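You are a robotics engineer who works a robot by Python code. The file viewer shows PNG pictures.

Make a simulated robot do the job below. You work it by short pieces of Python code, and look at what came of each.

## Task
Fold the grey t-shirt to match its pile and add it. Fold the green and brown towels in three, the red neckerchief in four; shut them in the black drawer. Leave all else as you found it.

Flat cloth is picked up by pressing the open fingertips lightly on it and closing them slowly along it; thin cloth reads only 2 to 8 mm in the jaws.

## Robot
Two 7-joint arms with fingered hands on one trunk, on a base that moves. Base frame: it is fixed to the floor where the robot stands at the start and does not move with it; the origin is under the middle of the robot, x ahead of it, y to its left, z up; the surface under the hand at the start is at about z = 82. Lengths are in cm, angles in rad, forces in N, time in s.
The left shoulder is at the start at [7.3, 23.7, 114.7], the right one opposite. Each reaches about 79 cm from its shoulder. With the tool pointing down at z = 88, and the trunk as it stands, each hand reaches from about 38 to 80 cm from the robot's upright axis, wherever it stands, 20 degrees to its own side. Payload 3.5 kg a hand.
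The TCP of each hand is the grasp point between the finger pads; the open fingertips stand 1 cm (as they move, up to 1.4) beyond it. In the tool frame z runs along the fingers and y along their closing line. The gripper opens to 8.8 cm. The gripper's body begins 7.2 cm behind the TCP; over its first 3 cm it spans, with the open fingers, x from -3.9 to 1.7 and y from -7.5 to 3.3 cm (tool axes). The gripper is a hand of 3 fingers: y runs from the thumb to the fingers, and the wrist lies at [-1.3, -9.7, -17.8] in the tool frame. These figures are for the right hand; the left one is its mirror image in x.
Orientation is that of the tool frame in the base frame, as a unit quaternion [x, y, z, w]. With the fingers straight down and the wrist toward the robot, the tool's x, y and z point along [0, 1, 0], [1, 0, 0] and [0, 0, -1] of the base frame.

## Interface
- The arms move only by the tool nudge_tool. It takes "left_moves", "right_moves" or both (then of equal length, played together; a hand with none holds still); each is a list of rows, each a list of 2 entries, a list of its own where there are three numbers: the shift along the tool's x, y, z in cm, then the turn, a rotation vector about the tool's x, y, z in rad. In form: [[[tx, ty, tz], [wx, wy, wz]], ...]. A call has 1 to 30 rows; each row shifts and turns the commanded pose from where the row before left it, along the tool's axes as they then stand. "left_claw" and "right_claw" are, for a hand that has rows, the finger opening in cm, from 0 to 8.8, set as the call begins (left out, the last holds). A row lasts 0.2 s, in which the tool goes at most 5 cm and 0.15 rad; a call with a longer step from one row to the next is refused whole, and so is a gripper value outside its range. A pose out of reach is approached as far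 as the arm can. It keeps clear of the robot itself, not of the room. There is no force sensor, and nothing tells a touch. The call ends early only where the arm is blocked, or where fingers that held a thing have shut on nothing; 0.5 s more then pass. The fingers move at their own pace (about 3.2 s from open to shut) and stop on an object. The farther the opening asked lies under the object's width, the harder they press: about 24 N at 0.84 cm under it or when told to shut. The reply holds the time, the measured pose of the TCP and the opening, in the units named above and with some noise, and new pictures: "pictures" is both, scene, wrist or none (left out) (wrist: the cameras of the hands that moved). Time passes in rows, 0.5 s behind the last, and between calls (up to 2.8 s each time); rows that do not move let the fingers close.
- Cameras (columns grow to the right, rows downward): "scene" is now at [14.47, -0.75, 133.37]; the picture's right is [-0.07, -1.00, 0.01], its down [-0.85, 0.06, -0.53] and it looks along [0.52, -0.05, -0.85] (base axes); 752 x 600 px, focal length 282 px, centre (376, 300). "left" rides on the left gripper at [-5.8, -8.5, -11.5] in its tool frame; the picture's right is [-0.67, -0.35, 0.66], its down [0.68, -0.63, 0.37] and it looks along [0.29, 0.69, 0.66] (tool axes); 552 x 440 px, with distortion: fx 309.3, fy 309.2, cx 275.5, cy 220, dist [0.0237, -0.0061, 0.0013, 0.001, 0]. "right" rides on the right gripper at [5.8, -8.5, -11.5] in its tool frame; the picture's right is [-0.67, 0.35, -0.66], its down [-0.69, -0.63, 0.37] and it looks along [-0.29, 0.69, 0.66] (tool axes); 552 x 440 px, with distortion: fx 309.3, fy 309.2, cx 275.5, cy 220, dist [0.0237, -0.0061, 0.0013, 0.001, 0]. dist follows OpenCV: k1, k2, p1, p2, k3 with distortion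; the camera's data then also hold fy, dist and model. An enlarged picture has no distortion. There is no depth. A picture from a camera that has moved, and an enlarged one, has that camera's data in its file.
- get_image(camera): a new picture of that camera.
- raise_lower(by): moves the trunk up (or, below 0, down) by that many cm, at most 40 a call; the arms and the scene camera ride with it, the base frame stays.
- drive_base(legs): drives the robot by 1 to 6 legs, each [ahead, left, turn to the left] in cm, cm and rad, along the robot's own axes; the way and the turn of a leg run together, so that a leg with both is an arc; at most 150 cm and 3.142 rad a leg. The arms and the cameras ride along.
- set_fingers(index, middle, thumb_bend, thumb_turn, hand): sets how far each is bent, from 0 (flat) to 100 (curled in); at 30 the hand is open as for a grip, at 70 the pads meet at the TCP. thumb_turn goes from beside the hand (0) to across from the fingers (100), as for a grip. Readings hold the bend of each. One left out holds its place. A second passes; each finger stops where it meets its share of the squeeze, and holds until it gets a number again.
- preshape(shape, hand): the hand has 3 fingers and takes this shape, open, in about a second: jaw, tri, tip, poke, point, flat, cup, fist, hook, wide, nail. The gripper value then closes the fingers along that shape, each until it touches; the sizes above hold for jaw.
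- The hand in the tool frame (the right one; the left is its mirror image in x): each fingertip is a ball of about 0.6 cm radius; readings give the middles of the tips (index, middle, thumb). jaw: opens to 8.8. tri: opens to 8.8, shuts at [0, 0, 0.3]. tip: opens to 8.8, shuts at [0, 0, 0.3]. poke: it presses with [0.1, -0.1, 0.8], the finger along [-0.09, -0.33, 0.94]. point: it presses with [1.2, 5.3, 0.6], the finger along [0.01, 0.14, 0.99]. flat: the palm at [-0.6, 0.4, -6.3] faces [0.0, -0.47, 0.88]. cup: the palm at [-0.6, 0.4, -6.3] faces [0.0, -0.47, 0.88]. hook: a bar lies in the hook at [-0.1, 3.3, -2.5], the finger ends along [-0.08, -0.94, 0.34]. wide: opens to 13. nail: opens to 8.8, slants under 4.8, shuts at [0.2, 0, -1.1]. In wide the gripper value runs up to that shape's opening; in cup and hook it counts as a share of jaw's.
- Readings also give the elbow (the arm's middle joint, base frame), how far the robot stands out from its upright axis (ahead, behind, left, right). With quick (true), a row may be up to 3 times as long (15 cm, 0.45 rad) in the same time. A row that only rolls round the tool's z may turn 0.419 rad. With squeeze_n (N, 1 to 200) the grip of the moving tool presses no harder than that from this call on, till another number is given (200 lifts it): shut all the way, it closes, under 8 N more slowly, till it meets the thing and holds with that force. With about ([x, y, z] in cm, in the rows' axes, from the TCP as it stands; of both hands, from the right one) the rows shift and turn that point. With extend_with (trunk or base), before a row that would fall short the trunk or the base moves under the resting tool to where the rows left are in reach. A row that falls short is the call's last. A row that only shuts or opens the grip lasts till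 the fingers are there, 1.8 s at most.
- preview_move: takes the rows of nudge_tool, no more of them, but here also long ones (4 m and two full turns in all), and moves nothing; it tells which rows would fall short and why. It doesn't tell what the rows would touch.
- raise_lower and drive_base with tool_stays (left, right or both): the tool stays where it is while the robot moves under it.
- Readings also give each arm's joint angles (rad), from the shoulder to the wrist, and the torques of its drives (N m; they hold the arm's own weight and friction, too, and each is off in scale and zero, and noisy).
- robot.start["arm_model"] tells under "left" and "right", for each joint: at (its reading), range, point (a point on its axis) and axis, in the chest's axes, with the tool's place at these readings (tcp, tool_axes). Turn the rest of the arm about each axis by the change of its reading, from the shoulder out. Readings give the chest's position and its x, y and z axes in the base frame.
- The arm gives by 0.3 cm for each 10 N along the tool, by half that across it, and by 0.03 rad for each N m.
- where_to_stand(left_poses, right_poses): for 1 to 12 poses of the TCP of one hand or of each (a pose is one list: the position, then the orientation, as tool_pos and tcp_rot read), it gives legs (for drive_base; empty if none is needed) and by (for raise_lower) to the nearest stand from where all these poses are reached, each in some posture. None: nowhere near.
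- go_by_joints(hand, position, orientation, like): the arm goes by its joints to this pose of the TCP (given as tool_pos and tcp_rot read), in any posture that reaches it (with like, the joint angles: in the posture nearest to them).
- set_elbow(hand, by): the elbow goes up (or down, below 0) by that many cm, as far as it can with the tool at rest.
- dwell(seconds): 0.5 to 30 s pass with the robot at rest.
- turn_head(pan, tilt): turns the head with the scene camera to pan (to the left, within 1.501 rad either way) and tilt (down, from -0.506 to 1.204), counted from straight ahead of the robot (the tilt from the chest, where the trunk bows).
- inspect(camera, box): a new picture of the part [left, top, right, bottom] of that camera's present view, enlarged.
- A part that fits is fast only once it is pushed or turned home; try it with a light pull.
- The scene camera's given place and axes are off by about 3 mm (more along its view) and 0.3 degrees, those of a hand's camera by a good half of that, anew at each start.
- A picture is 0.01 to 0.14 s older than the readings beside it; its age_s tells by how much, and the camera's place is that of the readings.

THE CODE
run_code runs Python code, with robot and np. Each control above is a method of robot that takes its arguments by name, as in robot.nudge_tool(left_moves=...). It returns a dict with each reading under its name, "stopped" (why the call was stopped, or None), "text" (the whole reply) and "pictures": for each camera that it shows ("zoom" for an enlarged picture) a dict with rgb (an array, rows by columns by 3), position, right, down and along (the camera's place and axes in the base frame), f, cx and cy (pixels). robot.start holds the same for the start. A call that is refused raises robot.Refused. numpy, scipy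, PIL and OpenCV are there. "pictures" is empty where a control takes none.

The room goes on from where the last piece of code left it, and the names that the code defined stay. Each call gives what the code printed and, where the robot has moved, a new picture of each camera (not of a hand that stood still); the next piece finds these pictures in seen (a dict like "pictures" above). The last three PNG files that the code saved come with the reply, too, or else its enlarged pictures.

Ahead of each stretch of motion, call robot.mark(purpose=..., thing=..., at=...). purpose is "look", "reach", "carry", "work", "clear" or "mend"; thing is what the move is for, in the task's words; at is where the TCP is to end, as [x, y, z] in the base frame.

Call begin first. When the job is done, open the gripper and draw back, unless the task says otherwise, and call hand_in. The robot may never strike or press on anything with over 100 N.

Request:
begin()

```text
The code runs in /workdir/runs/start0.
t: 0.0
left_tool_pos: [55.61, 7.05, 105.47]
left_tcp_rot: [0.707, 0.707, 0.0, -0.001]
left_finger_gap: 8.77
left_shape: jaw
left_bend: [30.0, 30.0, 30.0, 97.0]
left_fingertips: [[-0.5, 4.96, 0.2], [0.9, 5.05, 0.31], [0.03, -5.02, 0.1]]
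left_joint angles: [1.166, -0.264, 0.173, 1.751, 0.735, -2.707, 1.204]
left_joint torques: [15.08, -0.65, -0.06, 2.06, 0.06, 0.08, -0.01]
left_elbow: [30.1, 10.9, 99.4]
right_tool_pos: [47.13, -29.29, 103.27]
right_tcp_rot: [0.707, 0.707, -0.001, -0.002]
right_finger_gap: 8.77
right_shape: jaw
right_bend: [30.0, 30.0, 30.0, 97.0]
right_fingertips: [[0.48, 4.93, 0.17], [-0.93, 5.0, 0.34], [0.01, -4.96, 0.07]]
right_joint angles: [0.735, 1.119, -0.096, 2.197, 1.785, -2.169, 1.541]
right_joint torques: [11.64, 5.59, 6.87, 0.28, -0.1, 0.12, -0.03]
right_elbow: [21.7, -48.7, 105.4]
trunk travel left (down, up): [-22.0, 23.5]
robot x, y, heading: [-0.1, 0.62, -0.003]
stands out: [62.0, 23.0, 32.0, 57.0]
chest position: [1.77, -0.17, 114.28]
chest axes: [[0.9888, 0.0002, -0.1489], [0.0, 1.0, 0.0015], [0.1489, -0.0014, 0.9888]]
head pan, tilt: [-0.072, 0.867]
at 0 s; pictures: scene, right, left
```

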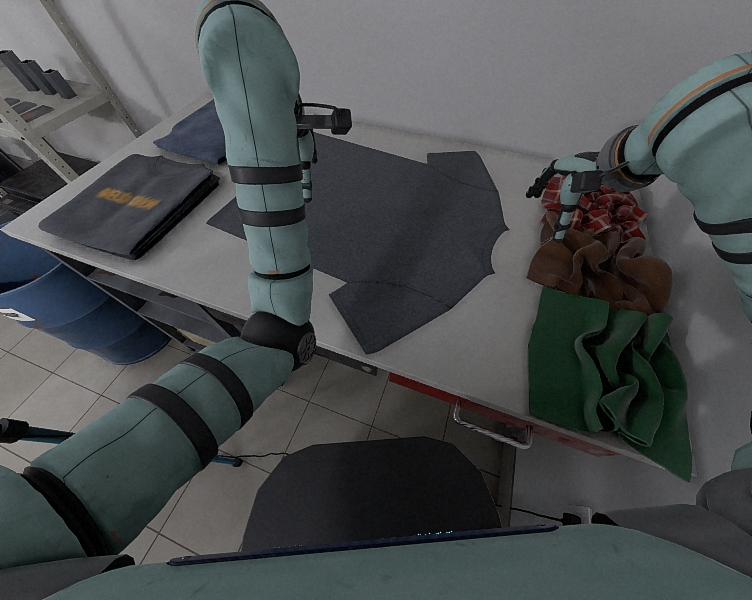

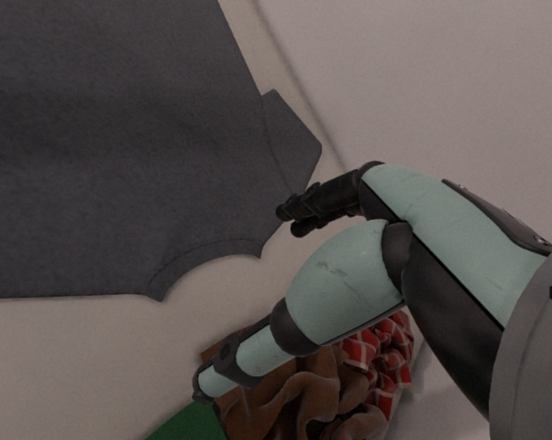

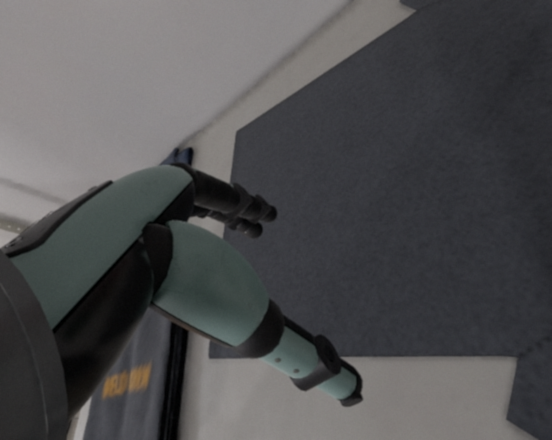

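```python
import numpy as np, cv2
from PIL import Image
print(robot.start.keys())
print(robot.start["arm_model"])
sc = robot.start["pictures"]["scene"]
print({k:v for k,v in sc.items() if k!='rgb'})
r=robot.inspect(camera="scene", box=[20,80,260,280])
print(r.keys()); print(r["text"])
r=robot.inspect(camera="scene", box=[480,140,752,500])
r=robot.inspect(camera="scene", box=[290,300,650,580])
```

```text
dict_keys(['stopped', 'text', 't', 'left_tool_pos', 'left_tcp_rot', 'left_finger_gap', 'left_shape', 'left_bend', 'left_fingertips', 'left_joint angles', 'left_joint torques', 'left_elbow', 'right_tool_pos', 'right_tcp_rot', 'right_finger_gap', 'right_shape', 'right_bend', 'right_fingertips', 'right_joint angles', 'right_joint torques', 'right_elbow', 'trunk travel left (down, up)', 'robot x, y, heading', 'stands out', 'chest position', 'chest axes', 'head pan, tilt', 'pictures', 'arm_model'])
{'left': {'at': [1.16658, -0.26407, 0.17314, 1.75039, 0.73443, -2.70788, 1.20375], 'range': [[-1.15192, 2.96706], [-0.40143, 2.56563], [-2.56563, 2.56563], [0.03491, 2.51327], [-2.86234, 2.86234], [-2.86234, 2.86234], [-3.00197, 3.00197]], 'point': [[3.62, 17.47, 0.05], [5.45, 23.85, 1.21], [12.48, 20.12, -3.06], [30.24, 11.07, -10.49], [35.65, 9.46, -2.73], [41.92, 8.66, 15.65], [45.85, 8.65, 11.81]], 'axis': [[0.0007, -0.9558, -0.2941], [0.3904, -0.2705, 0.88], [-0.7784, 0.4134, 0.4724], [-0.417, -0.9031, 0.1031], [-0.3226, 0.041, -0.9456], [-0.9225, -0.3117, -0.2277], [-0.7151, 0.0011, 0.699]], 'slides': [False, False, False, False, False, False, False], 'tcp': [54.18, 7.36, -0.47], 'tool_axes': [[-0.0005, 1.0, -0.0021], [0.9886, 0.0009, 0.1505], [0.1505, -0.002, -0.9886]]}, 'right': {'at': [0.73548, 1.11911, -0.09547, 2.19702, 1.78477, -2.16944, 1.5413], 'range': [[-1.15192, 2.96706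], [-0.40143, 2.56563], [-2.56563, 2.56563], [0.03491, 2.51327], [-2.86234, 2.86234], [-2.86234, 2.86234], [-3.00197, 3.00197]], 'point': [[3.61, -17.14, 0.1], [4.95, -23.72, 0.61], [9.09, -31.38, -1.79], [21.02, -48.55, -5.72], [26.77, -43.76, 0.28], [33.87, -30.24, 12.31], [37.8, -30.25, 8.46]], 'axis': [[-0.0012, -0.9549, 0.2969], [-0.7395, -0.199, -0.6431], [0.4588, -0.8481, -0.2651], [-0.4199, -0.4699, 0.7765], [0.3656, 0.6955, 0.6186], [0.963, -0.0258, 0.2684], [0.7144, -0.001, -0.6997]], 'slides': [False, False, False, False, False, False, False], 'tcp': [46.11, -28.99, -3.83], 'tool_axes': [[0.0004, 1.0, -0.0009], [0.9888, -0.0003, 0.1495], [0.1495, -0.001, -0.9888]]}}
{'position': array([ 14.47,  -0.75, 133.37]), 'right': array([-0.0708, -0.9974,  0.0092]), 'down': array([-0.8486,  0.0554, -0.5261]), 'along': array([ 0.5243, -0.0451, -0.8503]), 'f': 281.9, 'cx': 376.0, 'cy': 300.0, 'age_s': 0.1}
dict_keys(['stopped', 'text', '3.00 times; it has an f, cx and cy of its own', 'pictures'])
3.00 times; it has an f, cx and cy of its own
at 0 s; pictures: 002_zoom.png, 003_zoom.png, 004_zoom.png
```

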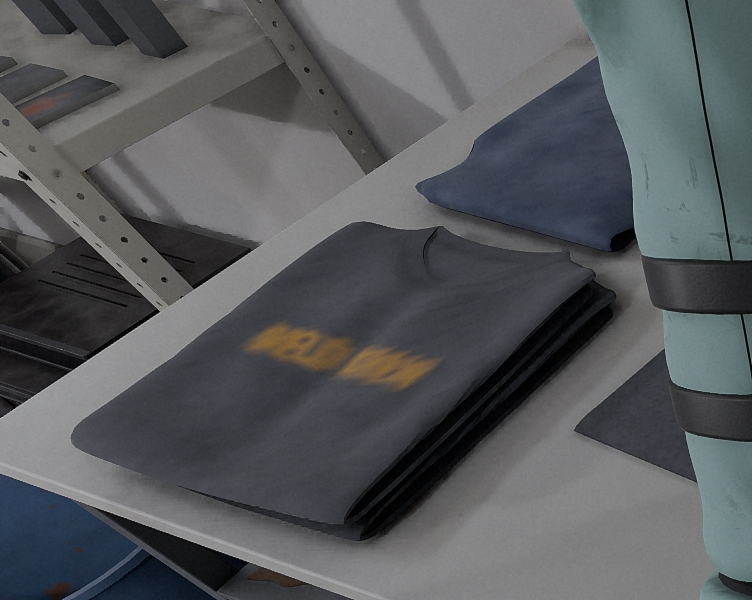

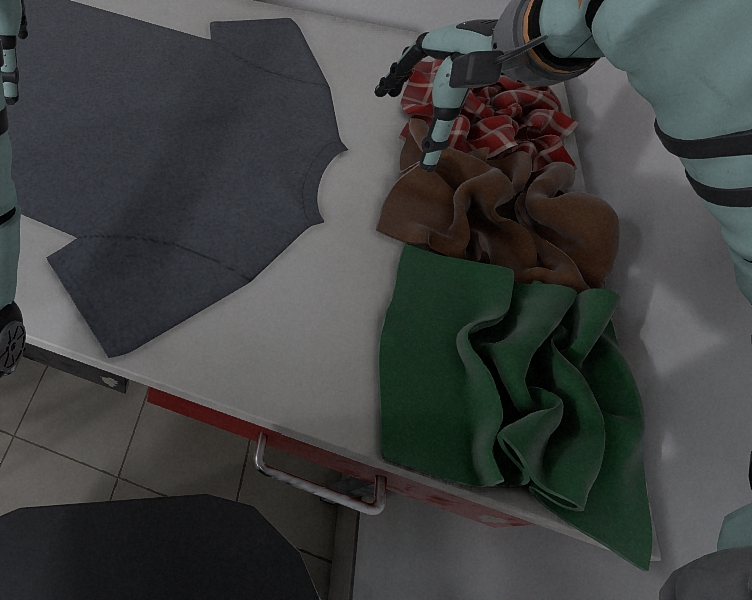

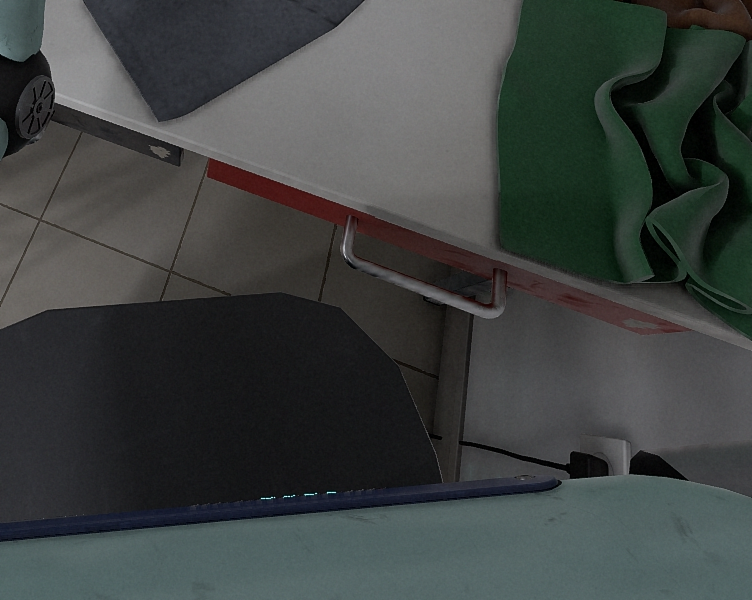

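```python
def ray(p,u,v):
    d=p['along']+p['right']*(u-p['cx'])/p['f']+p['down']*(v-p['cy'])/p.get('fy',p['f'])
    return d
def undist(p,u,v):
    if 'dist' in p and p['dist'] is not None:
        K=np.array([[p['f'],0,p['cx']],[0,p.get('fy',p['f']),p['cy']],[0,0,1]])
        q=cv2.undistortPoints(np.array([[[u,v]]],float),K,np.array(p['dist'],float),P=K)[0,0]
        return q
    return u,v
def hit(p,u,v,z=82.0):
    u,v=undist(p,u,v)
    d=ray(p,u,v); o=np.array(p['position'])
    return o+d*(z-o[2])/d[2]
def proj(p,P):
    P=np.asarray(P,float); d=P-np.array(p['position'])
    x=d@p['right']; y=d@p['down']; z=d@p['along']
    z=np.where(z<1e-3,1e-3,z)
    x=x/z;y=y/z
    if 'dist' in p and p['dist'] is not None:
        k1,k2,p1,p2,k3=p['dist']; r2=np.minimum(x*x+y*y,3)
        c=1+k1*r2+k2*r2*r2+k3*r2**3
        x,y=x*c+2*p1*x*y+p2*(r2+2*x*x), y*c+p1*(r2+2*y*y)+2*p2*x*y
    return np.stack([p['cx']+p['f']*x,p['cy']+p.get('fy',p['f'])*y],-1)
def ortho(p,xr,yr,z=82.0,s=6,name=None,gain=1.6,grid=10,O=(0,0),th=0.0):
    # frame with origin O rotated by th; picture up = +x, left = +y
    H=int((xr[1]-xr[0])*s);W=int((yr[1]-yr[0])*s)
    X=xr[1]-(np.arange(H)+.5)/s; Y=yr[1]-(np.arange(W)+.5)/s
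    XX,YY=np.meshgrid(X,Y,indexing='ij')
    c,sn=np.cos(th),np.sin(th)
    P=np.stack([O[0]+c*XX-sn*YY,O[1]+sn*XX+c*YY,np.full_like(XX,z)],-1)
    uv=proj(p,P).astype(np.float32)
    im=cv2.remap(np.ascontiguousarray(p['rgb']),uv[...,0],uv[...,1],cv2.INTER_CUBIC)
    im=np.clip(im.astype(float)*gain,0,255).astype(np.uint8)
    if grid:
        ov=im.copy()
        for x in range(int(np.ceil(xr[0]/grid))*grid,int(xr[1])+1,grid):
            r=int((xr[1]-x)*s); cv2.line(ov,(0,r),(W,r),(255,255,0),1)
        for y in range(int(np.ceil(yr[0]/grid))*grid,int(yr[1])+1,grid):
            c_=int((yr[1]-y)*s); cv2.line(ov,(c_,0),(c_,H),(255,255,0),1)
        im=cv2.addWeighted(ov,0.3,im,0.7,0)
        for x in range(int(np.ceil(xr[0]/grid))*grid,int(xr[1])+1,grid):
            r=int((xr[1]-x)*s); cv2.putText(im,str(x),(2,r-2),cv2.FONT_HERSHEY_SIMPLEX,0.4,(0,255,255),1)
        for y in range(int(np.ceil(yr[0]/grid))*grid,int(yr[1])+1,grid):
            c_=int((yr[1]-y)*s); cv2.putText(im,str(y),(c_+2,12),cv2.FONT_HERSHEY_SIMPLEX,0.4,(0,255,255),1)
    if name: Image.fromarray(im).save(name)
    return im
ortho(sc,(0,130),(-70,100),name='o.png',s=6)
print({k:v for k,v in robot.start["pictures"]["left"].items() if k!='rgb'})
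for n,(u,v) in dict(fl=(2,229),fm=(300,341),fr=(694,476),bl=(208,95),br=(640,178),bm=(450,140)).items(): print(n,hit(sc,u,v))
```

```text
{'position': array([ 47.11,   1.27, 116.99]), 'right': array([-0.3483, -0.6704, -0.6552]), 'down': array([-0.632 ,  0.6841, -0.3641]), 'along': array([ 0.6923,  0.2873, -0.6619]), 'f': 309.3, 'cx': 275.5, 'cy': 220.0, 'fy': 309.2, 'dist': array([ 0.0237, -0.0061,  0.0013,  0.001 ,  0.    ]), 'model': 'radial', 'age_s': 0.092}
fl [73.01494575 88.21209566 82.        ]
fm [37.68501241 12.06659478 82.        ]
fr [ 10.71624723 -50.68026937  82.        ]
bl [142.9608113   54.50865643  82.        ]
br [ 83.51419443 -84.67749041  82.        ]
bm [106.80992746 -32.39463118  82.        ]
at 0 s; pictures: o.png
```

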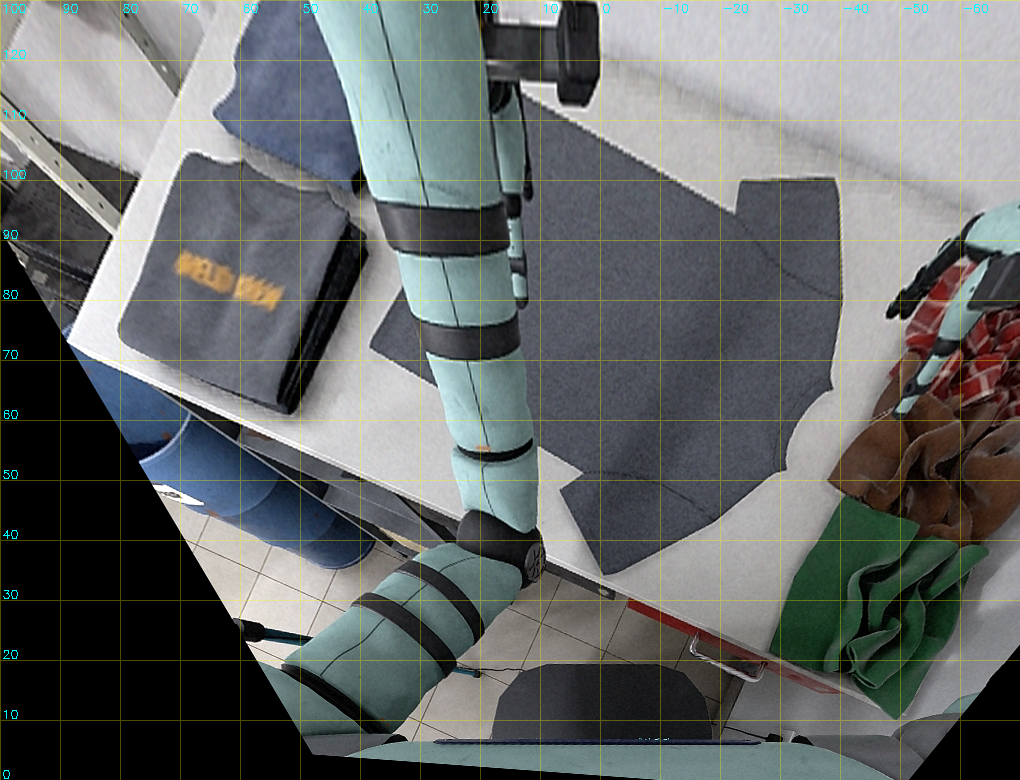

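```python
TH=-0.4217
Rz=lambda a: np.array([[np.cos(a),-np.sin(a),0],[np.sin(a),np.cos(a),0],[0,0,1]])
def T2B(p): return Rz(TH)@np.asarray(p,float)
def B2T(p): return Rz(-TH)@np.asarray(p,float)
ortho(sc,(15,125),(-55,120),name='o.png',s=6,th=TH)
ortho(robot.start["pictures"]["left"],(15,125),(-55,120),name='o2.png',s=6,th=TH)
ortho(robot.start["pictures"]["right"],(15,125),(-55,120),name='o3.png',s=6,th=TH)
```

```text
at 0 s; pictures: o.png, o2.png, o3.png
```

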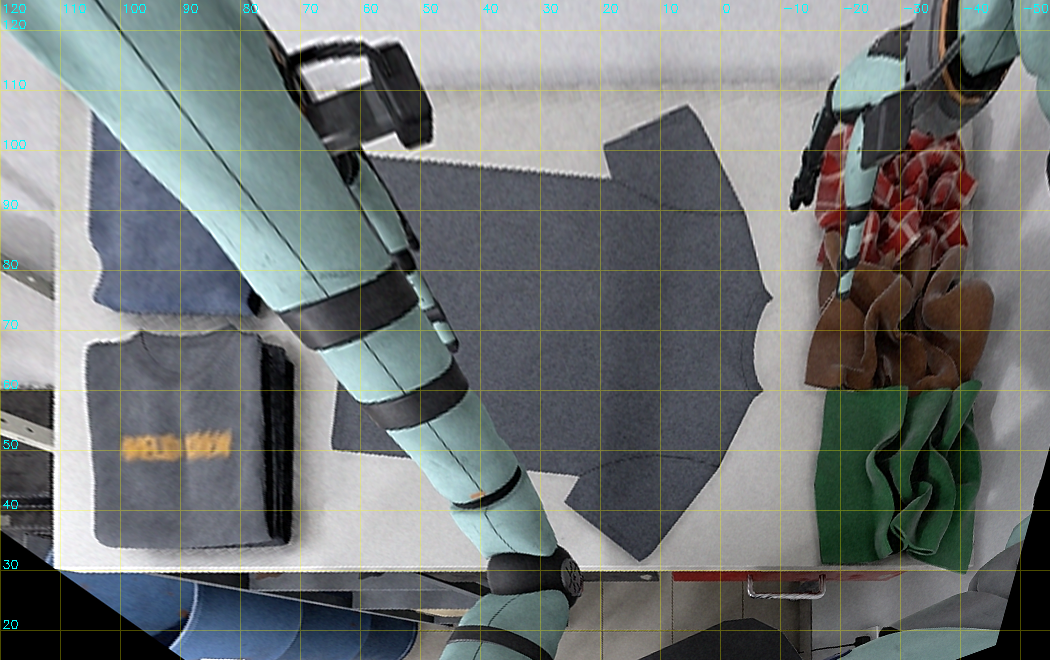

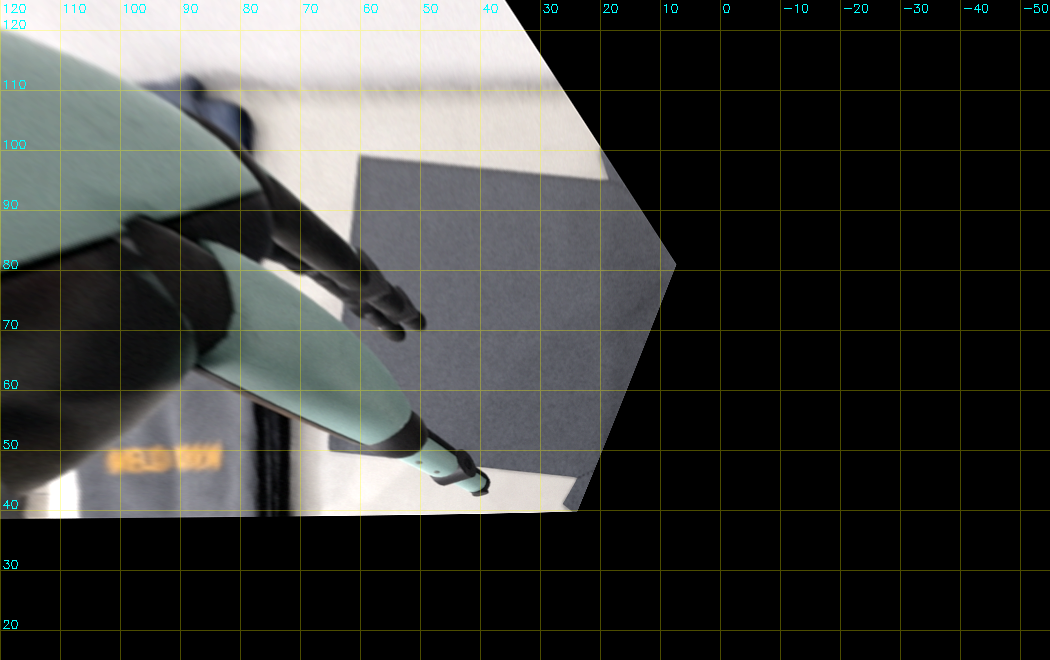

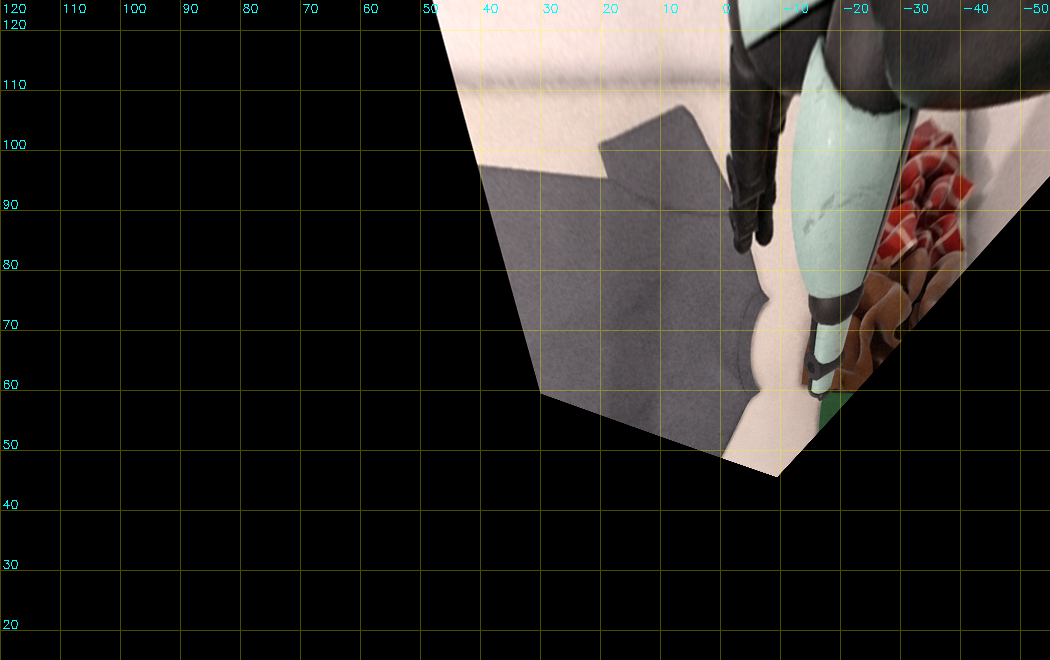

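```python
def zoom(cam,box,name=None,gain=1.8):
    r=robot.inspect(camera=cam,box=[int(b) for b in box]); p=r['pictures']['zoom']
    if name: Image.fromarray(np.clip(p['rgb'].astype(float)*gain,0,255).astype(np.uint8)).save(name)
    return p
z1=zoom('scene',[30,230,260,410],'a.png',2.2)
z2=zoom('scene',[110,160,235,270],'b.png',2.4)
z3=zoom('scene',[510,160,700,320],'c.png',2.0)
```

```text
at 0 s; pictures: a.png, b.png, c.png
```

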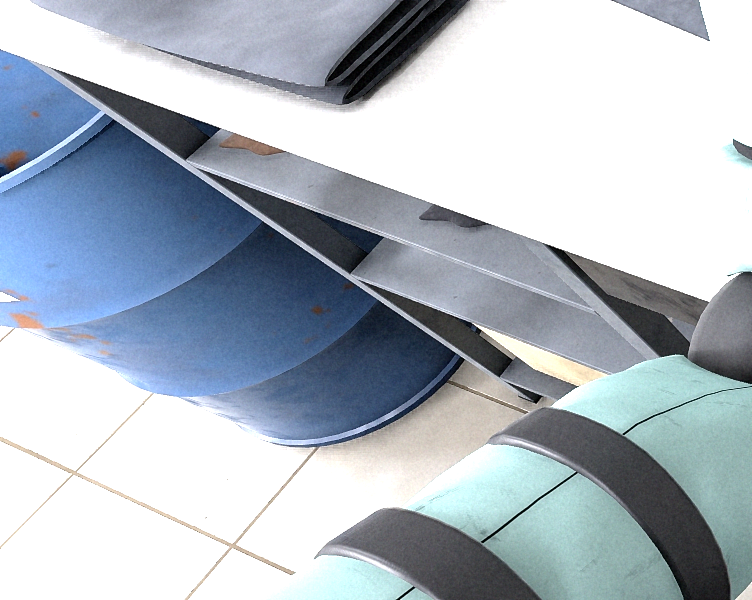

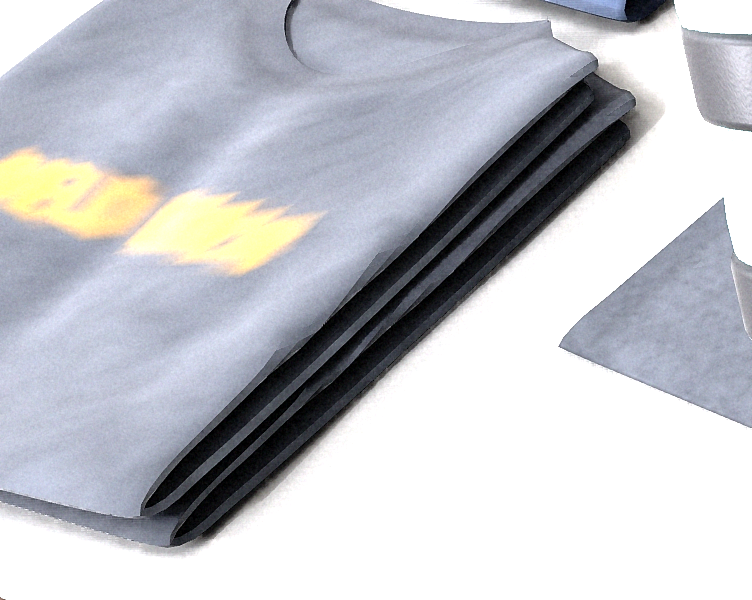

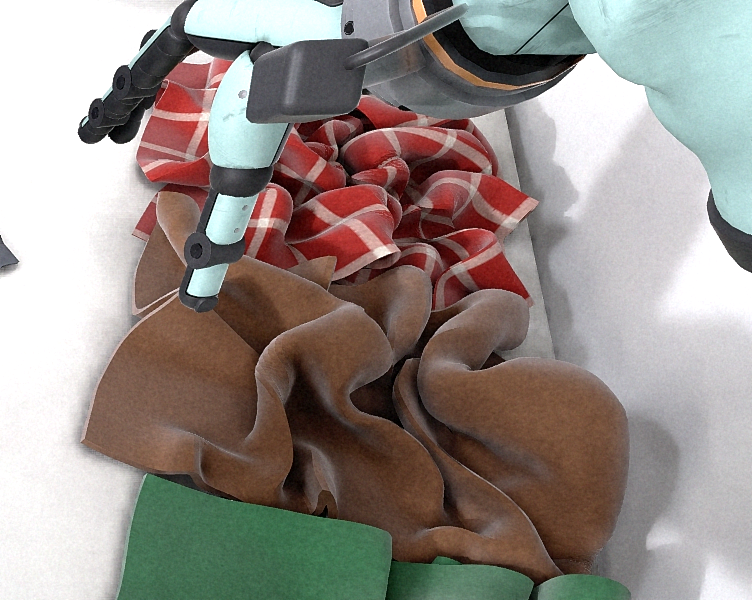

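```python
robot.mark(purpose="look", thing="the piles and the floor at the left", at=[55.6,7.0,105.5])
r=robot.turn_head(pan=0.95,tilt=0.8)
pL=r['pictures']['scene']
print(r['text'])
ortho(pL,(-40,125),(-20,160),name='o.png',s=5,th=TH,z=0)
ortho(pL,(15,125),(20,140),name='o2.png',s=7,th=TH,z=82)
```

```text
t: 1.7
left_tool_pos: [55.59, 7.03, 105.46]
left_tcp_rot: [0.706, 0.708, -0.001, -0.002]
left_finger_gap: 8.77
left_shape: jaw
left_bend: [30.0, 30.0, 30.0, 97.0]
left_fingertips: [[-0.5, 4.96, 0.2], [0.9, 5.05, 0.31], [0.03, -5.02, 0.1]]
left_joint angles: [1.168, -0.265, 0.173, 1.751, 0.733, -2.709, 1.204]
left_joint torques: [14.9, -0.7, -0.02, 2.14, 0.11, 0.07, -0.03]
left_elbow: [30.1, 10.9, 99.4]
right_tool_pos: [47.16, -29.29, 103.28]
right_tcp_rot: [0.707, 0.707, 0.0, -0.002]
right_finger_gap: 8.77
right_shape: jaw
right_bend: [30.0, 30.0, 30.0, 97.0]
right_fingertips: [[0.48, 4.93, 0.17], [-0.93, 5.0, 0.34], [0.01, -4.96, 0.07]]
right_joint angles: [0.737, 1.119, -0.096, 2.196, 1.785, -2.169, 1.541]
right_joint torques: [11.78, 5.49, 6.86, 0.3, -0.11, 0.08, -0.02]
right_elbow: [21.7, -48.7, 105.4]
trunk travel left (down, up): [-22.0, 23.5]
robot x, y, heading: [-0.1, 0.62, -0.003]
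stands out: [62.0, 23.0, 32.0, 57.0]
chest position: [1.77, -0.16, 114.28]
chest axes: [[0.9888, 0.0002, -0.1489], [0.0, 1.0, 0.0014], [0.1489, -0.0014, 0.9888]]
head pan, tilt: [0.951, 0.799]
at 2 s; pictures: scene, o.png, o2.png
```

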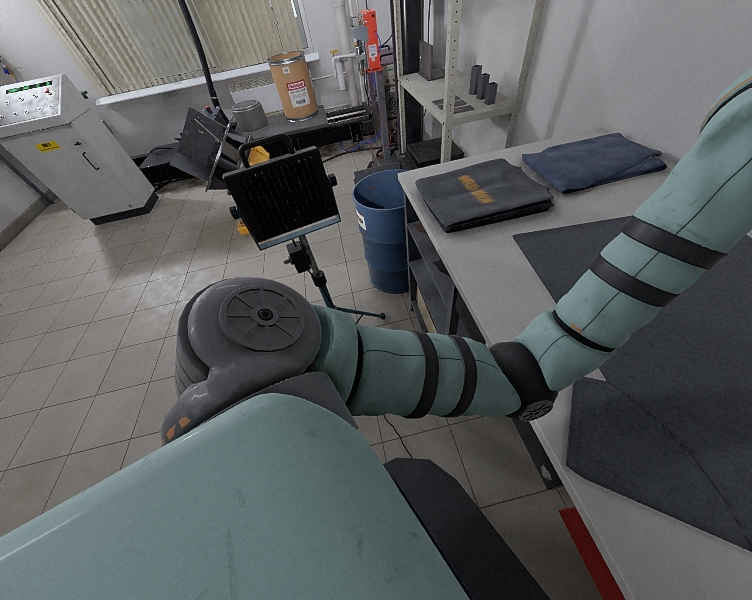

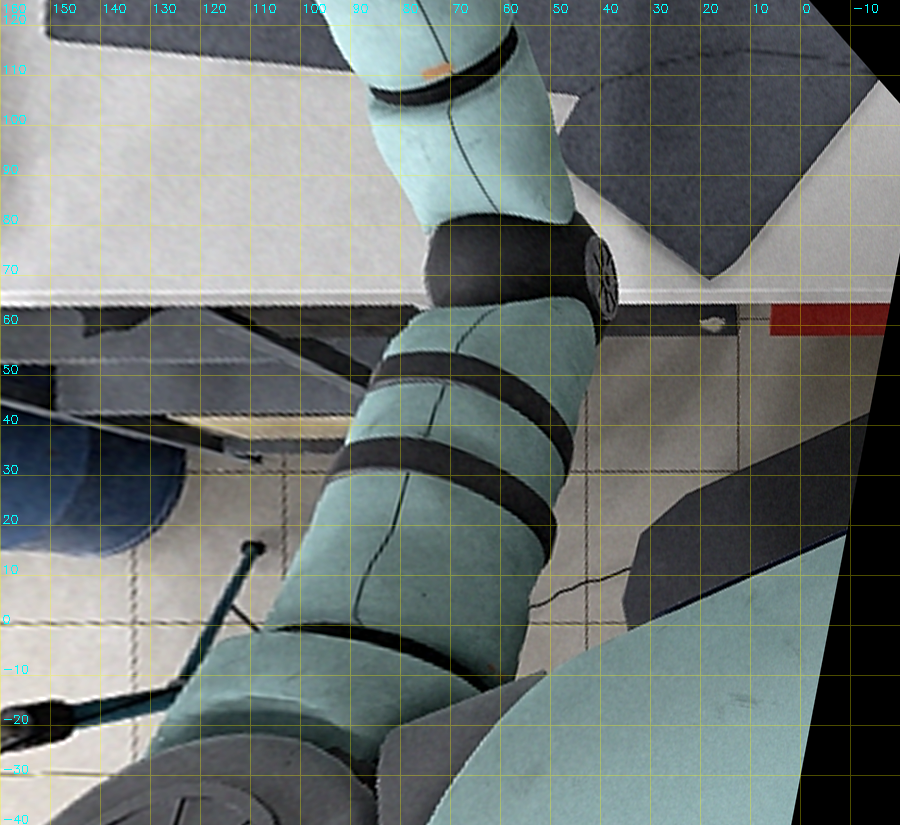

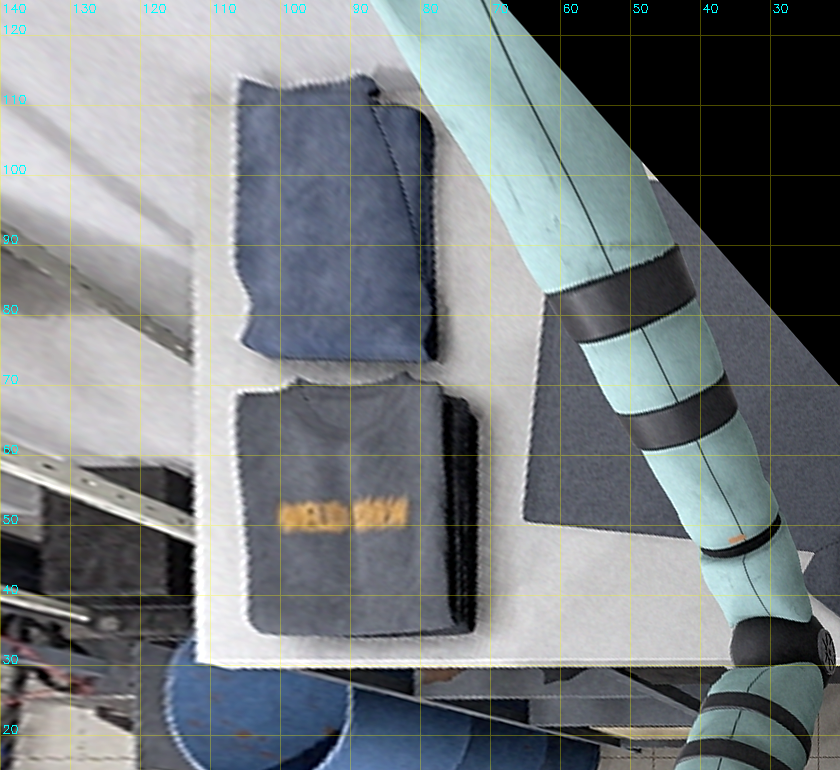

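```python
def tri(obs):
    A=np.zeros((3,3));b=np.zeros(3)
    for p,u,v in obs:
        u,v=undist(p,u,v); d=ray(p,u,v); d/=np.linalg.norm(d); M=np.eye(3)-np.outer(d,d); A+=M;b+=M@np.array(p['position'])
    return np.linalg.solve(A,b)
print(pL['position'])
print('wall',B2T(hit(sc,500,450,0)),B2T(hit(sc,498,520,0)))
print('foot',B2T(hit(pL,383,316,1)))
for z in (10,20,30): print('hub',z,B2T(hit(pL,330,306,z)))
for z in (60,80,90,100,110): print('lamp',z,[B2T(hit(pL,u,v,z)).round(0) for u,v in [(340,218),(318,146),(224,176),(260,249),(300,240)]])
zp=zoom('scene',[400,130,570,250],'a.png',1.8)
zq=zoom('scene',[200,120,420,340],'b.png',1.8)
zl=zoom('left',[60,270,240,440],'c.png',1.8)
```

```text
[ 11.56   6.37 134.36]
wall [ 40.02946702 -41.83728893   0.        ] [ 16.01466535 -44.05523389   0.        ]
foot [ 15.59920481 108.16898347   1.        ]
hub 10 [-12.96065565 117.44078603  10.        ]
hub 20 [-11.28000133 108.84500077  20.        ]
hub 30 [ -9.59934701 100.24921552  30.        ]
lamp 60 [array([  5., 125.,  60.]), array([  1., 212.,  60.]), array([-59., 197.,  60.]), array([-32., 116.,  60.]), array([-14., 116.,  60.])]
lamp 80 [array([ 6., 94., 80.]), array([  3., 158.,  80.]), array([-41., 147.,  80.]), array([-21.,  87.,  80.]), array([-8., 87., 80.])]
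lamp 90 [array([ 6., 79., 90.]), array([  4., 131.,  90.]), array([-32., 122.,  90.]), array([-16.,  73.,  90.]), array([-5., 73., 90.])]
lamp 100 [array([  7.,  64., 100.]), array([  5., 104., 100.]), array([-23.,  97., 100.]), array([-10.,  59., 100.]), array([ -2.,  59., 100.])]
lamp 110 [array([  7.,  48., 110.]), array([  6.,  76., 110.]), array([-14.,  72., 110.]), array([ -5.,  45., 110.]), array([  1.,  45., 110.])]
at 2 s; pictures: a.png, b.png, c.png
```

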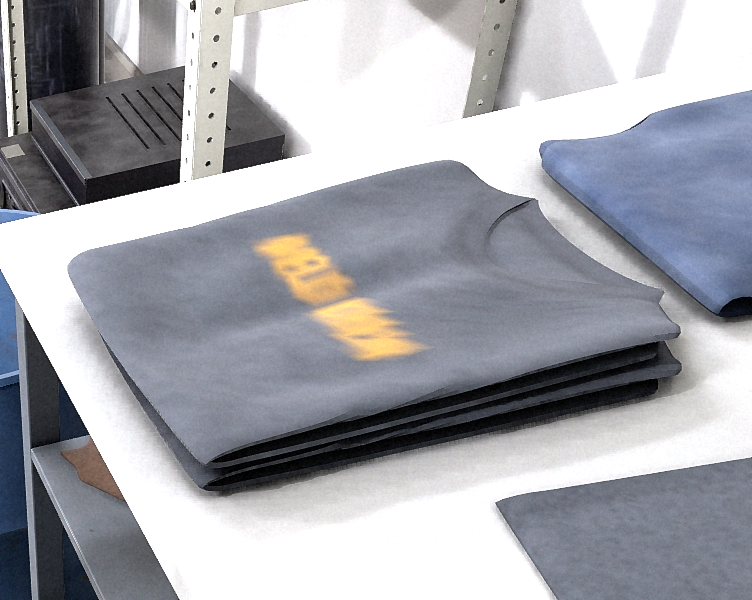

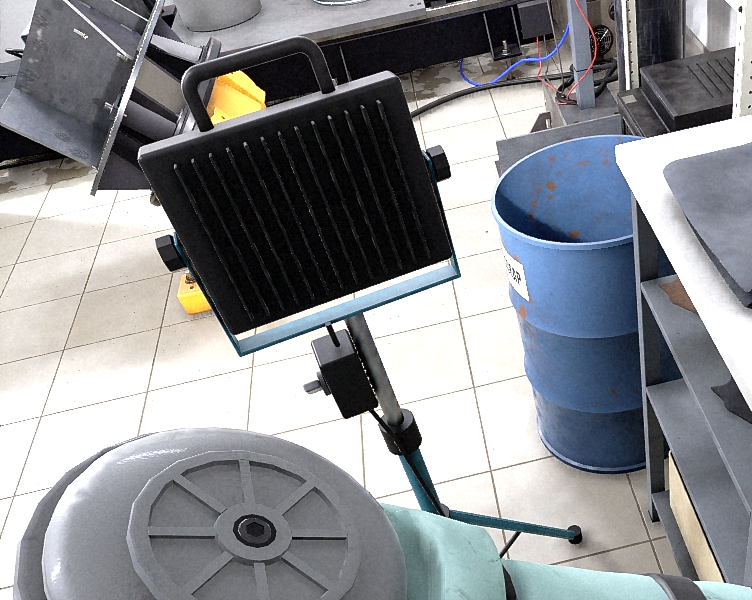

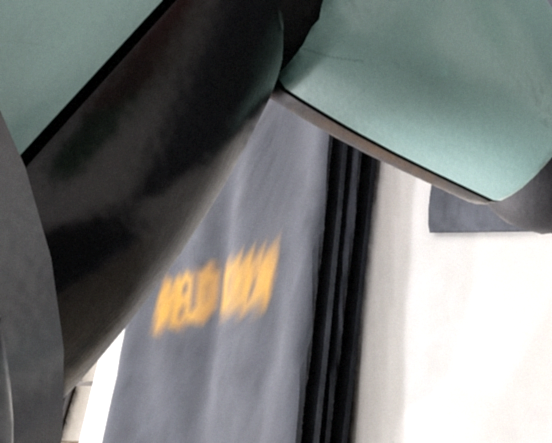

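```python
for a,b in [((428,347),(280,240)),((362,360),(268,315)),((253,246),(153,335)),((300,235),(165,278))]:
    print(B2T(tri([(zp,*a),(zl,*b)])).round(1))
print('hem corner',B2T(tri([(zp,497,501),(zl,429,232)])).round(1))
for z in (85,86,87):
    print(z,[B2T(hit(zp,u,v,z)).round(1)[:2] for u,v in [(68,268),(205,464),(678,322),(460,162),(535,199),(662,291)]])
print('bottom',[B2T(hit(zp,u,v,82.3)).round(1)[:2] for u,v in [(208,490),(657,390)]])
ortho(zp,(25,80),(60,115),name='o.png',s=14,th=TH,z=86,grid=5)
za=zoom('scene',[500,180,752,400],'b.png',1.8)
```

```text
[50.1 74.9 86.7]
[45.8 75.  86.7]
[45.5 92.  86.2]
[49.4 92.7 85.8]
hem corner [49.5 63.4 83.4]
85 [array([33.1, 97. ]), array([34.1, 71. ]), array([67.1, 74.2]), array([65.3, 99.5]), array([67.3, 92.1]), array([68.2, 77.8])]
86 [array([32.6, 95.2]), array([33.6, 69.8]), array([65.9, 72.9]), array([64.2, 97.7]), array([66.1, 90.4]), array([67. , 76.4])]
87 [array([32.1, 93.5]), array([33.1, 68.6]), array([64.7, 71.6]), array([63. , 95.9]), array([64.9, 88.8]), array([65.8, 75. ])]
bottom [array([34.8, 71.7]), array([64.9, 71.3])]
at 2 s; pictures: o.png, b.png
```

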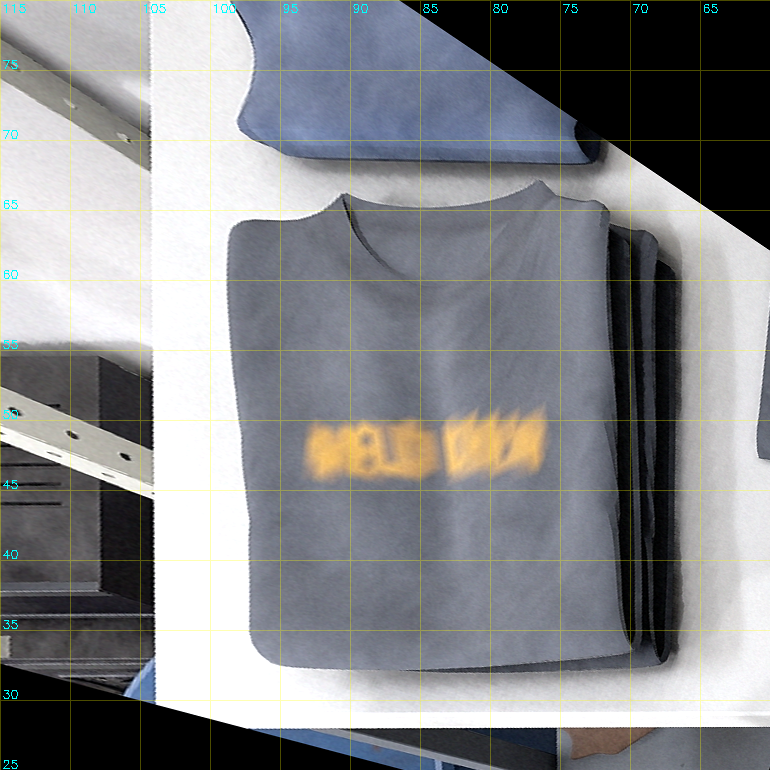

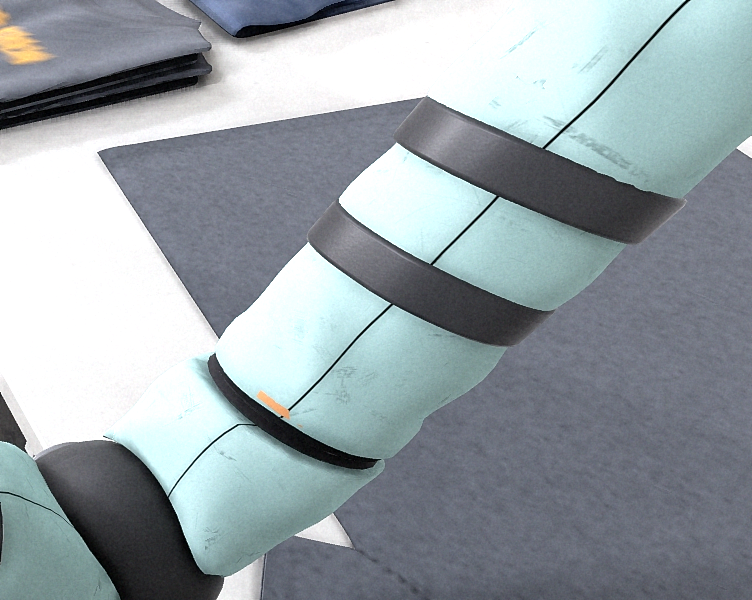

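```python
from scipy.spatial.transform import Rotation as R
from scipy.optimize import least_squares
AM=robot.start['arm_model']
S=dict(robot.start); 
def upd(r):
    for k,v in r.items():
        if k not in('pictures',): S[k]=v
    return r
upd(r if 'left_tool_pos' in r else {})
DOWN=np.array([[0,1,0],[1,0,0],[0,0,-1.]]).T
def Rx(a): return R.from_rotvec([a,0,0]).as_matrix()
def Ry(a): return R.from_rotvec([0,a,0]).as_matrix()
def ori(yaw=0,pitch=0,roll=0):
    """table frame; yaw: thumb->finger direction from +X (left positive), pitch>0: fingers point forward (along +y of tool), roll>0: fingers point to tool +x"""
    return Rz(yaw)@Ry(-pitch)@Rx(roll)@DOWN
def poseB(p,Rm): return list(map(float,T2B(p)))+list(map(float,R.from_matrix(Rz(TH)@Rm).as_quat()))
def fk(hand,q,full=False):
    m=AM[hand]; Rm=np.eye(3); t=np.zeros(3); pts=[]
    for i in range(7):
        a=np.array(m['axis'][i]);a/=np.linalg.norm(a); p=np.array(m['point'][i])
        pts.append(Rm@p+t)
        Ri=R.from_rotvec(a*(q[i]-m['at'][i])).as_matrix()
        t=Rm@(p-Ri@p)+t; Rm=Rm@Ri
    P=Rm@np.array(m['tcp'])+t; A=Rm@np.array(m['tool_axes']).T
    return (P,A,np.array(pts)) if full else (P,A)
C=np.array(S['chest axes']).T; c0=np.array(S['chest position'])
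for h in('left','right'):
    P,A,pts=fk(h,S[h+'_joint angles'],True); print(h,C@P+c0,(C@A).round(2),(pts@C.T+c0).round(1))
print(B2T(tri([(sc,287,455),(pL,393,460)])), tri([(sc,287,455),(pL,393,460)]), tri([(sc,317,444),(pL,430,461)]))
for X in (60,80,90,100,104):
    w=robot.where_to_stand(left_poses=[poseB([X-5,58,83],ori())],right_poses=[poseB([X,12,83],ori())])
    print(X,w['text'])
```

```text
left [ 55.25808279   7.19387823 105.83342056] [[-0.  1.  0.]
 [ 1.  0.  0.]
 [ 0.  0. -1.]] [[  5.4  17.3 113.8]
 [  7.3  23.7 114.7]
 [ 13.7  20.  109.4]
 [ 30.1  10.9  99.5]
 [ 36.6   9.3 106.3]
 [ 45.5   8.4 123.6]
 [ 48.8   8.5 119.2]]
right [ 46.82214647 -29.11849675 103.62071136] [[ 0.  1.  0.]
 [ 1. -0.  0.]
 [ 0.  0. -1.]] [[  5.4 -17.3 113.8]
 [  6.8 -23.9 114.1]
 [ 10.5 -31.5 111.1]
 [ 21.7 -48.7 105.4]
 [ 28.3 -43.9 110.5]
 [ 37.1 -30.4 121.4]
 [ 40.4 -30.4 117. ]]
[ 8.06064192 23.41330579 64.64001996] [16.93783447 18.06285137 64.64001996] [24.66561659 17.08447189 31.35925646]
60 legs: [[7.5, 7.5, 0.0]]
by: -10.0
80 legs: [[22.5, 15.0, 0.0], [0.0, 0.0, -0.262]]
by: -10.0
90 legs: [[22.5, 15.0, 0.0], [0.0, 0.0, -0.262]]
by: -10.0
100 legs: None
by: None
104 legs: None
by: None
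at 2 s; pictures: scene
```

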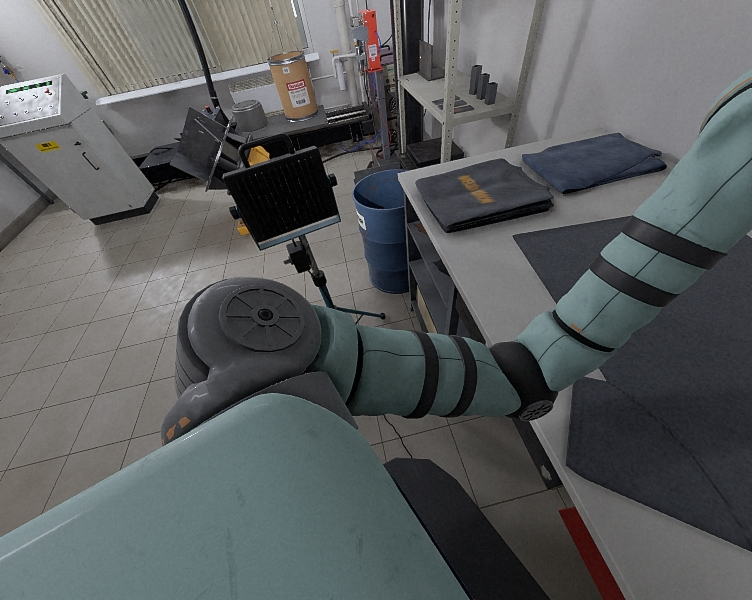

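```python
def ik(hand,P,A,q0,wq=0.02,elz=None):
    """P,A in chest frame"""
    lo,hi=np.array(AM[hand]['range']).T
    def f(q):
        p,a,pts=fk(hand,q,True)
        e=[(p-P),20*R.from_matrix(a@A.T).as_rotvec(),wq*(q-q0)]
        if elz is not None: e.append([0.3*(pts[3][2]-elz)])
        return np.concatenate(e)
    s=least_squares(f,np.clip(q0,lo+.021,hi-.021),bounds=(lo+.02,hi-.02))
    p,a,pts=fk(hand,s.x,True)
    return s.x,np.linalg.norm(p-P),np.linalg.norm(R.from_matrix(a@A.T).as_rotvec()),pts
C0=np.array(S['chest axes']).T; cpos0=np.array([1.87,-0.8,114.28])
cpos0[1]=0
def ikr(hand,p,Rm,q0,elz=None,dz=0):
    # p,Rm in robot frame
    c=cpos0+[0,0,dz]
    q,e,ea,pts=ik(hand,C0.T@(np.array(p)-c),C0.T@Rm,np.array(q0),elz=elz)
    return q,e,ea,pts@C0.T+c
qR=np.array(S['right_joint angles'])
for p in [(40,-20,83),(55,-25,83),(70,-22,83),(76,-22,83),(32,-22,83),(25,-25,90),(45,0,83)]:
    for elz in (None,-15,-5,3):
        q,e,ea,pts=ikr('right',p,ori(),qR,elz)
        print(p,elz,q.round(2),round(e,2),round(ea,3),pts[3].round(0))
```

```text
(40, -20, 83) None [ 0.36  0.84 -0.56  2.37  0.91 -1.87  1.58] 0.0 0.0 [ 15. -45.  94.]
(40, -20, 83) -15 [ 0.46  0.96 -0.68  2.37  0.92 -1.81  1.69] 0.0 0.0 [ 17. -46.  97.]
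(40, -20, 83) -5 [ 0.85  1.2  -1.15  2.39  0.89 -1.61  1.98] 0.0 0.0 [ 22. -48. 106.]
(40, -20, 83) 3 [ 1.3   1.24 -1.68  2.39  0.81 -1.45  2.22] 0.0 0.0 [ 27. -47. 114.]
(55, -25, 83) None [ 0.62  0.8  -0.46  1.8   0.99 -1.55  1.15] 0.0 0.0 [ 22. -42.  96.]
(55, -25, 83) -15 [ 0.63  0.8  -0.47  1.81  0.99 -1.54  1.16] 0.0 0.0 [ 22. -43.  96.]
(55, -25, 83) -5 [ 0.93  1.1  -0.99  1.82  1.03 -1.25  1.41] 0.0 0.0 [ 25. -46. 106.]
(55, -25, 83) 3 [ 1.32  1.19 -1.53  1.83  0.99 -1.    1.62] 0.0 0.0 [ 28. -46. 113.]
(70, -22, 83) None [ 1.09  0.54 -0.62  0.96  0.96 -1.2   0.81] 0.0 0.0 [ 33. -32. 101.]
(70, -22, 83) -15 [ 1.01  0.13  0.25  0.98  0.38 -1.38  0.39] 0.2 0.009 [ 32. -23.  96.]
(70, -22, 83) -5 [ 1.19  0.65 -0.93  0.97  1.12 -1.08  0.9 ] 0.0 0.0 [ 34. -34. 104.]
(70, -22, 83) 3 [ 1.51  0.73 -1.7   0.97  1.47 -0.72  1.04] 0.0 0.0 [ 36. -34. 112.]
(76, -22, 83) None [ 1.47  0.36 -1.53  0.2   1.87 -0.73  0.36] 0.93 0.033 [ 37. -23. 108.]
(76, -22, 83) -15 [ 1.19  0.18  0.28  0.59  0.27 -1.06  0.29] 1.66 0.069 [ 35. -23. 102.]
(76, -22, 83) -5 [ 1.32  0.22  0.32  0.33  0.22 -0.95  0.25] 1.01 0.039 [ 36. -23. 106.]
(76, -22, 83) 3 [ 1.45  0.26  0.3   0.05  0.2  -0.78  0.21] 1.06 0.035 [ 37. -23. 110.]
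(32, -22, 83) None [-0.1  -0.14  0.    2.49  0.6  -2.02  0.54] 2.3 0.047 [  1. -20.  84.]
(32, -22, 83) -15 [ 0.2   1.   -0.56  2.49  0.88 -1.75  1.61] 2.66 0.066 [ 11. -48.  96.]
(32, -22, 83) -5 [ 0.59  1.27 -1.02  2.49  0.84 -1.56  1.89] 3.02 0.079 [ 17. -51. 105.]
(32, -22, 83) 3 [ 1.41  1.28 -1.99  2.49  0.65 -1.4   2.37] 3.23 0.065 [ 26. -47. 115.]
(25, -25, 90) None [-1.13  2.08  0.81  2.49  1.1  -0.85  1.66] 6.18 0.276 [ 14. -51. 124.]
(25, -25, 90) -15 [-0.18  1.08  0.17  2.49  1.56 -1.6   1.12] 7.01 0.332 [  2. -51. 100.]
(25, -25, 90) -5 [-0.39  1.45  0.19  2.49  1.42 -1.08  1.07] 6.81 0.332 [  2. -54. 111.]
(25, -25, 90) 3 [-1.13  2.01  0.79  2.49  1.09 -0.79  1.56] 6.12 0.282 [ 12. -52. 124.]
(45, 0, 83) None [ 0.84  0.32 -0.93  1.92  0.91 -2.17  1.94] 0.0 0.0 [ 28. -28.  92.]
(45, 0, 83) -15 [ 0.93  0.39 -1.03  1.92  0.99 -2.12  2.04] 0.0 0.0 [ 30. -29.  95.]
(45, 0, 83) -5 [ 1.28  0.53 -1.38  1.93  1.14 -1.89  2.3 ] 0.0 0.0 [ 35. -30. 104.]
(45, 0, 83) 3 [ 1.57  0.54 -1.68  1.93  1.18 -1.65  2.44] 0.0 0.0 [ 37. -28. 112.]
at 2 s; pictures: none, as the robot has not moved
```

```python
def basepose():
    x,y,h=S['robot x, y, heading']; p=B2T([x,y,0]); return p[0],p[1],h-TH
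def legs_end(legs):
    x,y,h=S['robot x, y, heading']
    for a,l,t in legs:
        x+=a*np.cos(h)-l*np.sin(h); y+=a*np.sin(h)+l*np.cos(h); h+=t
    return B2T([x,y,0])[:2].round(1), round(h-TH,2)
for X in (0,10,20,88,92,94,96,98):
    w=robot.where_to_stand(left_poses=[poseB([X-5,58,83],ori())],right_poses=[poseB([X,12,83],ori())])
    print(X,w['text'].replace('\n',' '), legs_end(w['legs']) if w['legs'] else '')
for X in (92,96,100,104):
    w=robot.where_to_stand(right_poses=[poseB([X,8,83],ori())])
    print(X,w['text'].replace('\n',' '), legs_end(w['legs']) if w['legs'] else '')
```

```text
0 legs: [[-15.0, 7.5, 0.0]] by: 10.0 (array([-17.1,   1.3]), 0.42)
10 legs: [[-7.5, 0.0, 0.0]] by: 10.0 (array([-7.2, -2.5]), 0.42)
20 legs: [] by: 10.0 
88 legs: [[22.5, 15.0, 0.0], [0.0, 0.0, -0.262]] by: -10.0 (array([14.1, 23.4]), 0.16)
92 legs: None by: None 
94 legs: None by: None 
96 legs: None by: None 
98 legs: None by: None 
92 legs: [[15.0, 0.0, 0.0], [0.0, 0.0, 0.262]] by: -10.0 (array([13.4,  6.6]), 0.68)
96 legs: [[15.0, 0.0, 0.0], [0.0, 0.0, 0.524]] by: -10.0 (array([13.4,  6.6]), 0.94)
100 legs: [[15.0, 0.0, 0.0], [0.0, 0.0, 0.524]] by: -10.0 (array([13.4,  6.6]), 0.94)
104 legs: [[15.0, 0.0, 0.0], [0.0, 0.0, 0.524]] by: -10.0 (array([13.4,  6.6]), 0.94)
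at 2 s; pictures: scene
```

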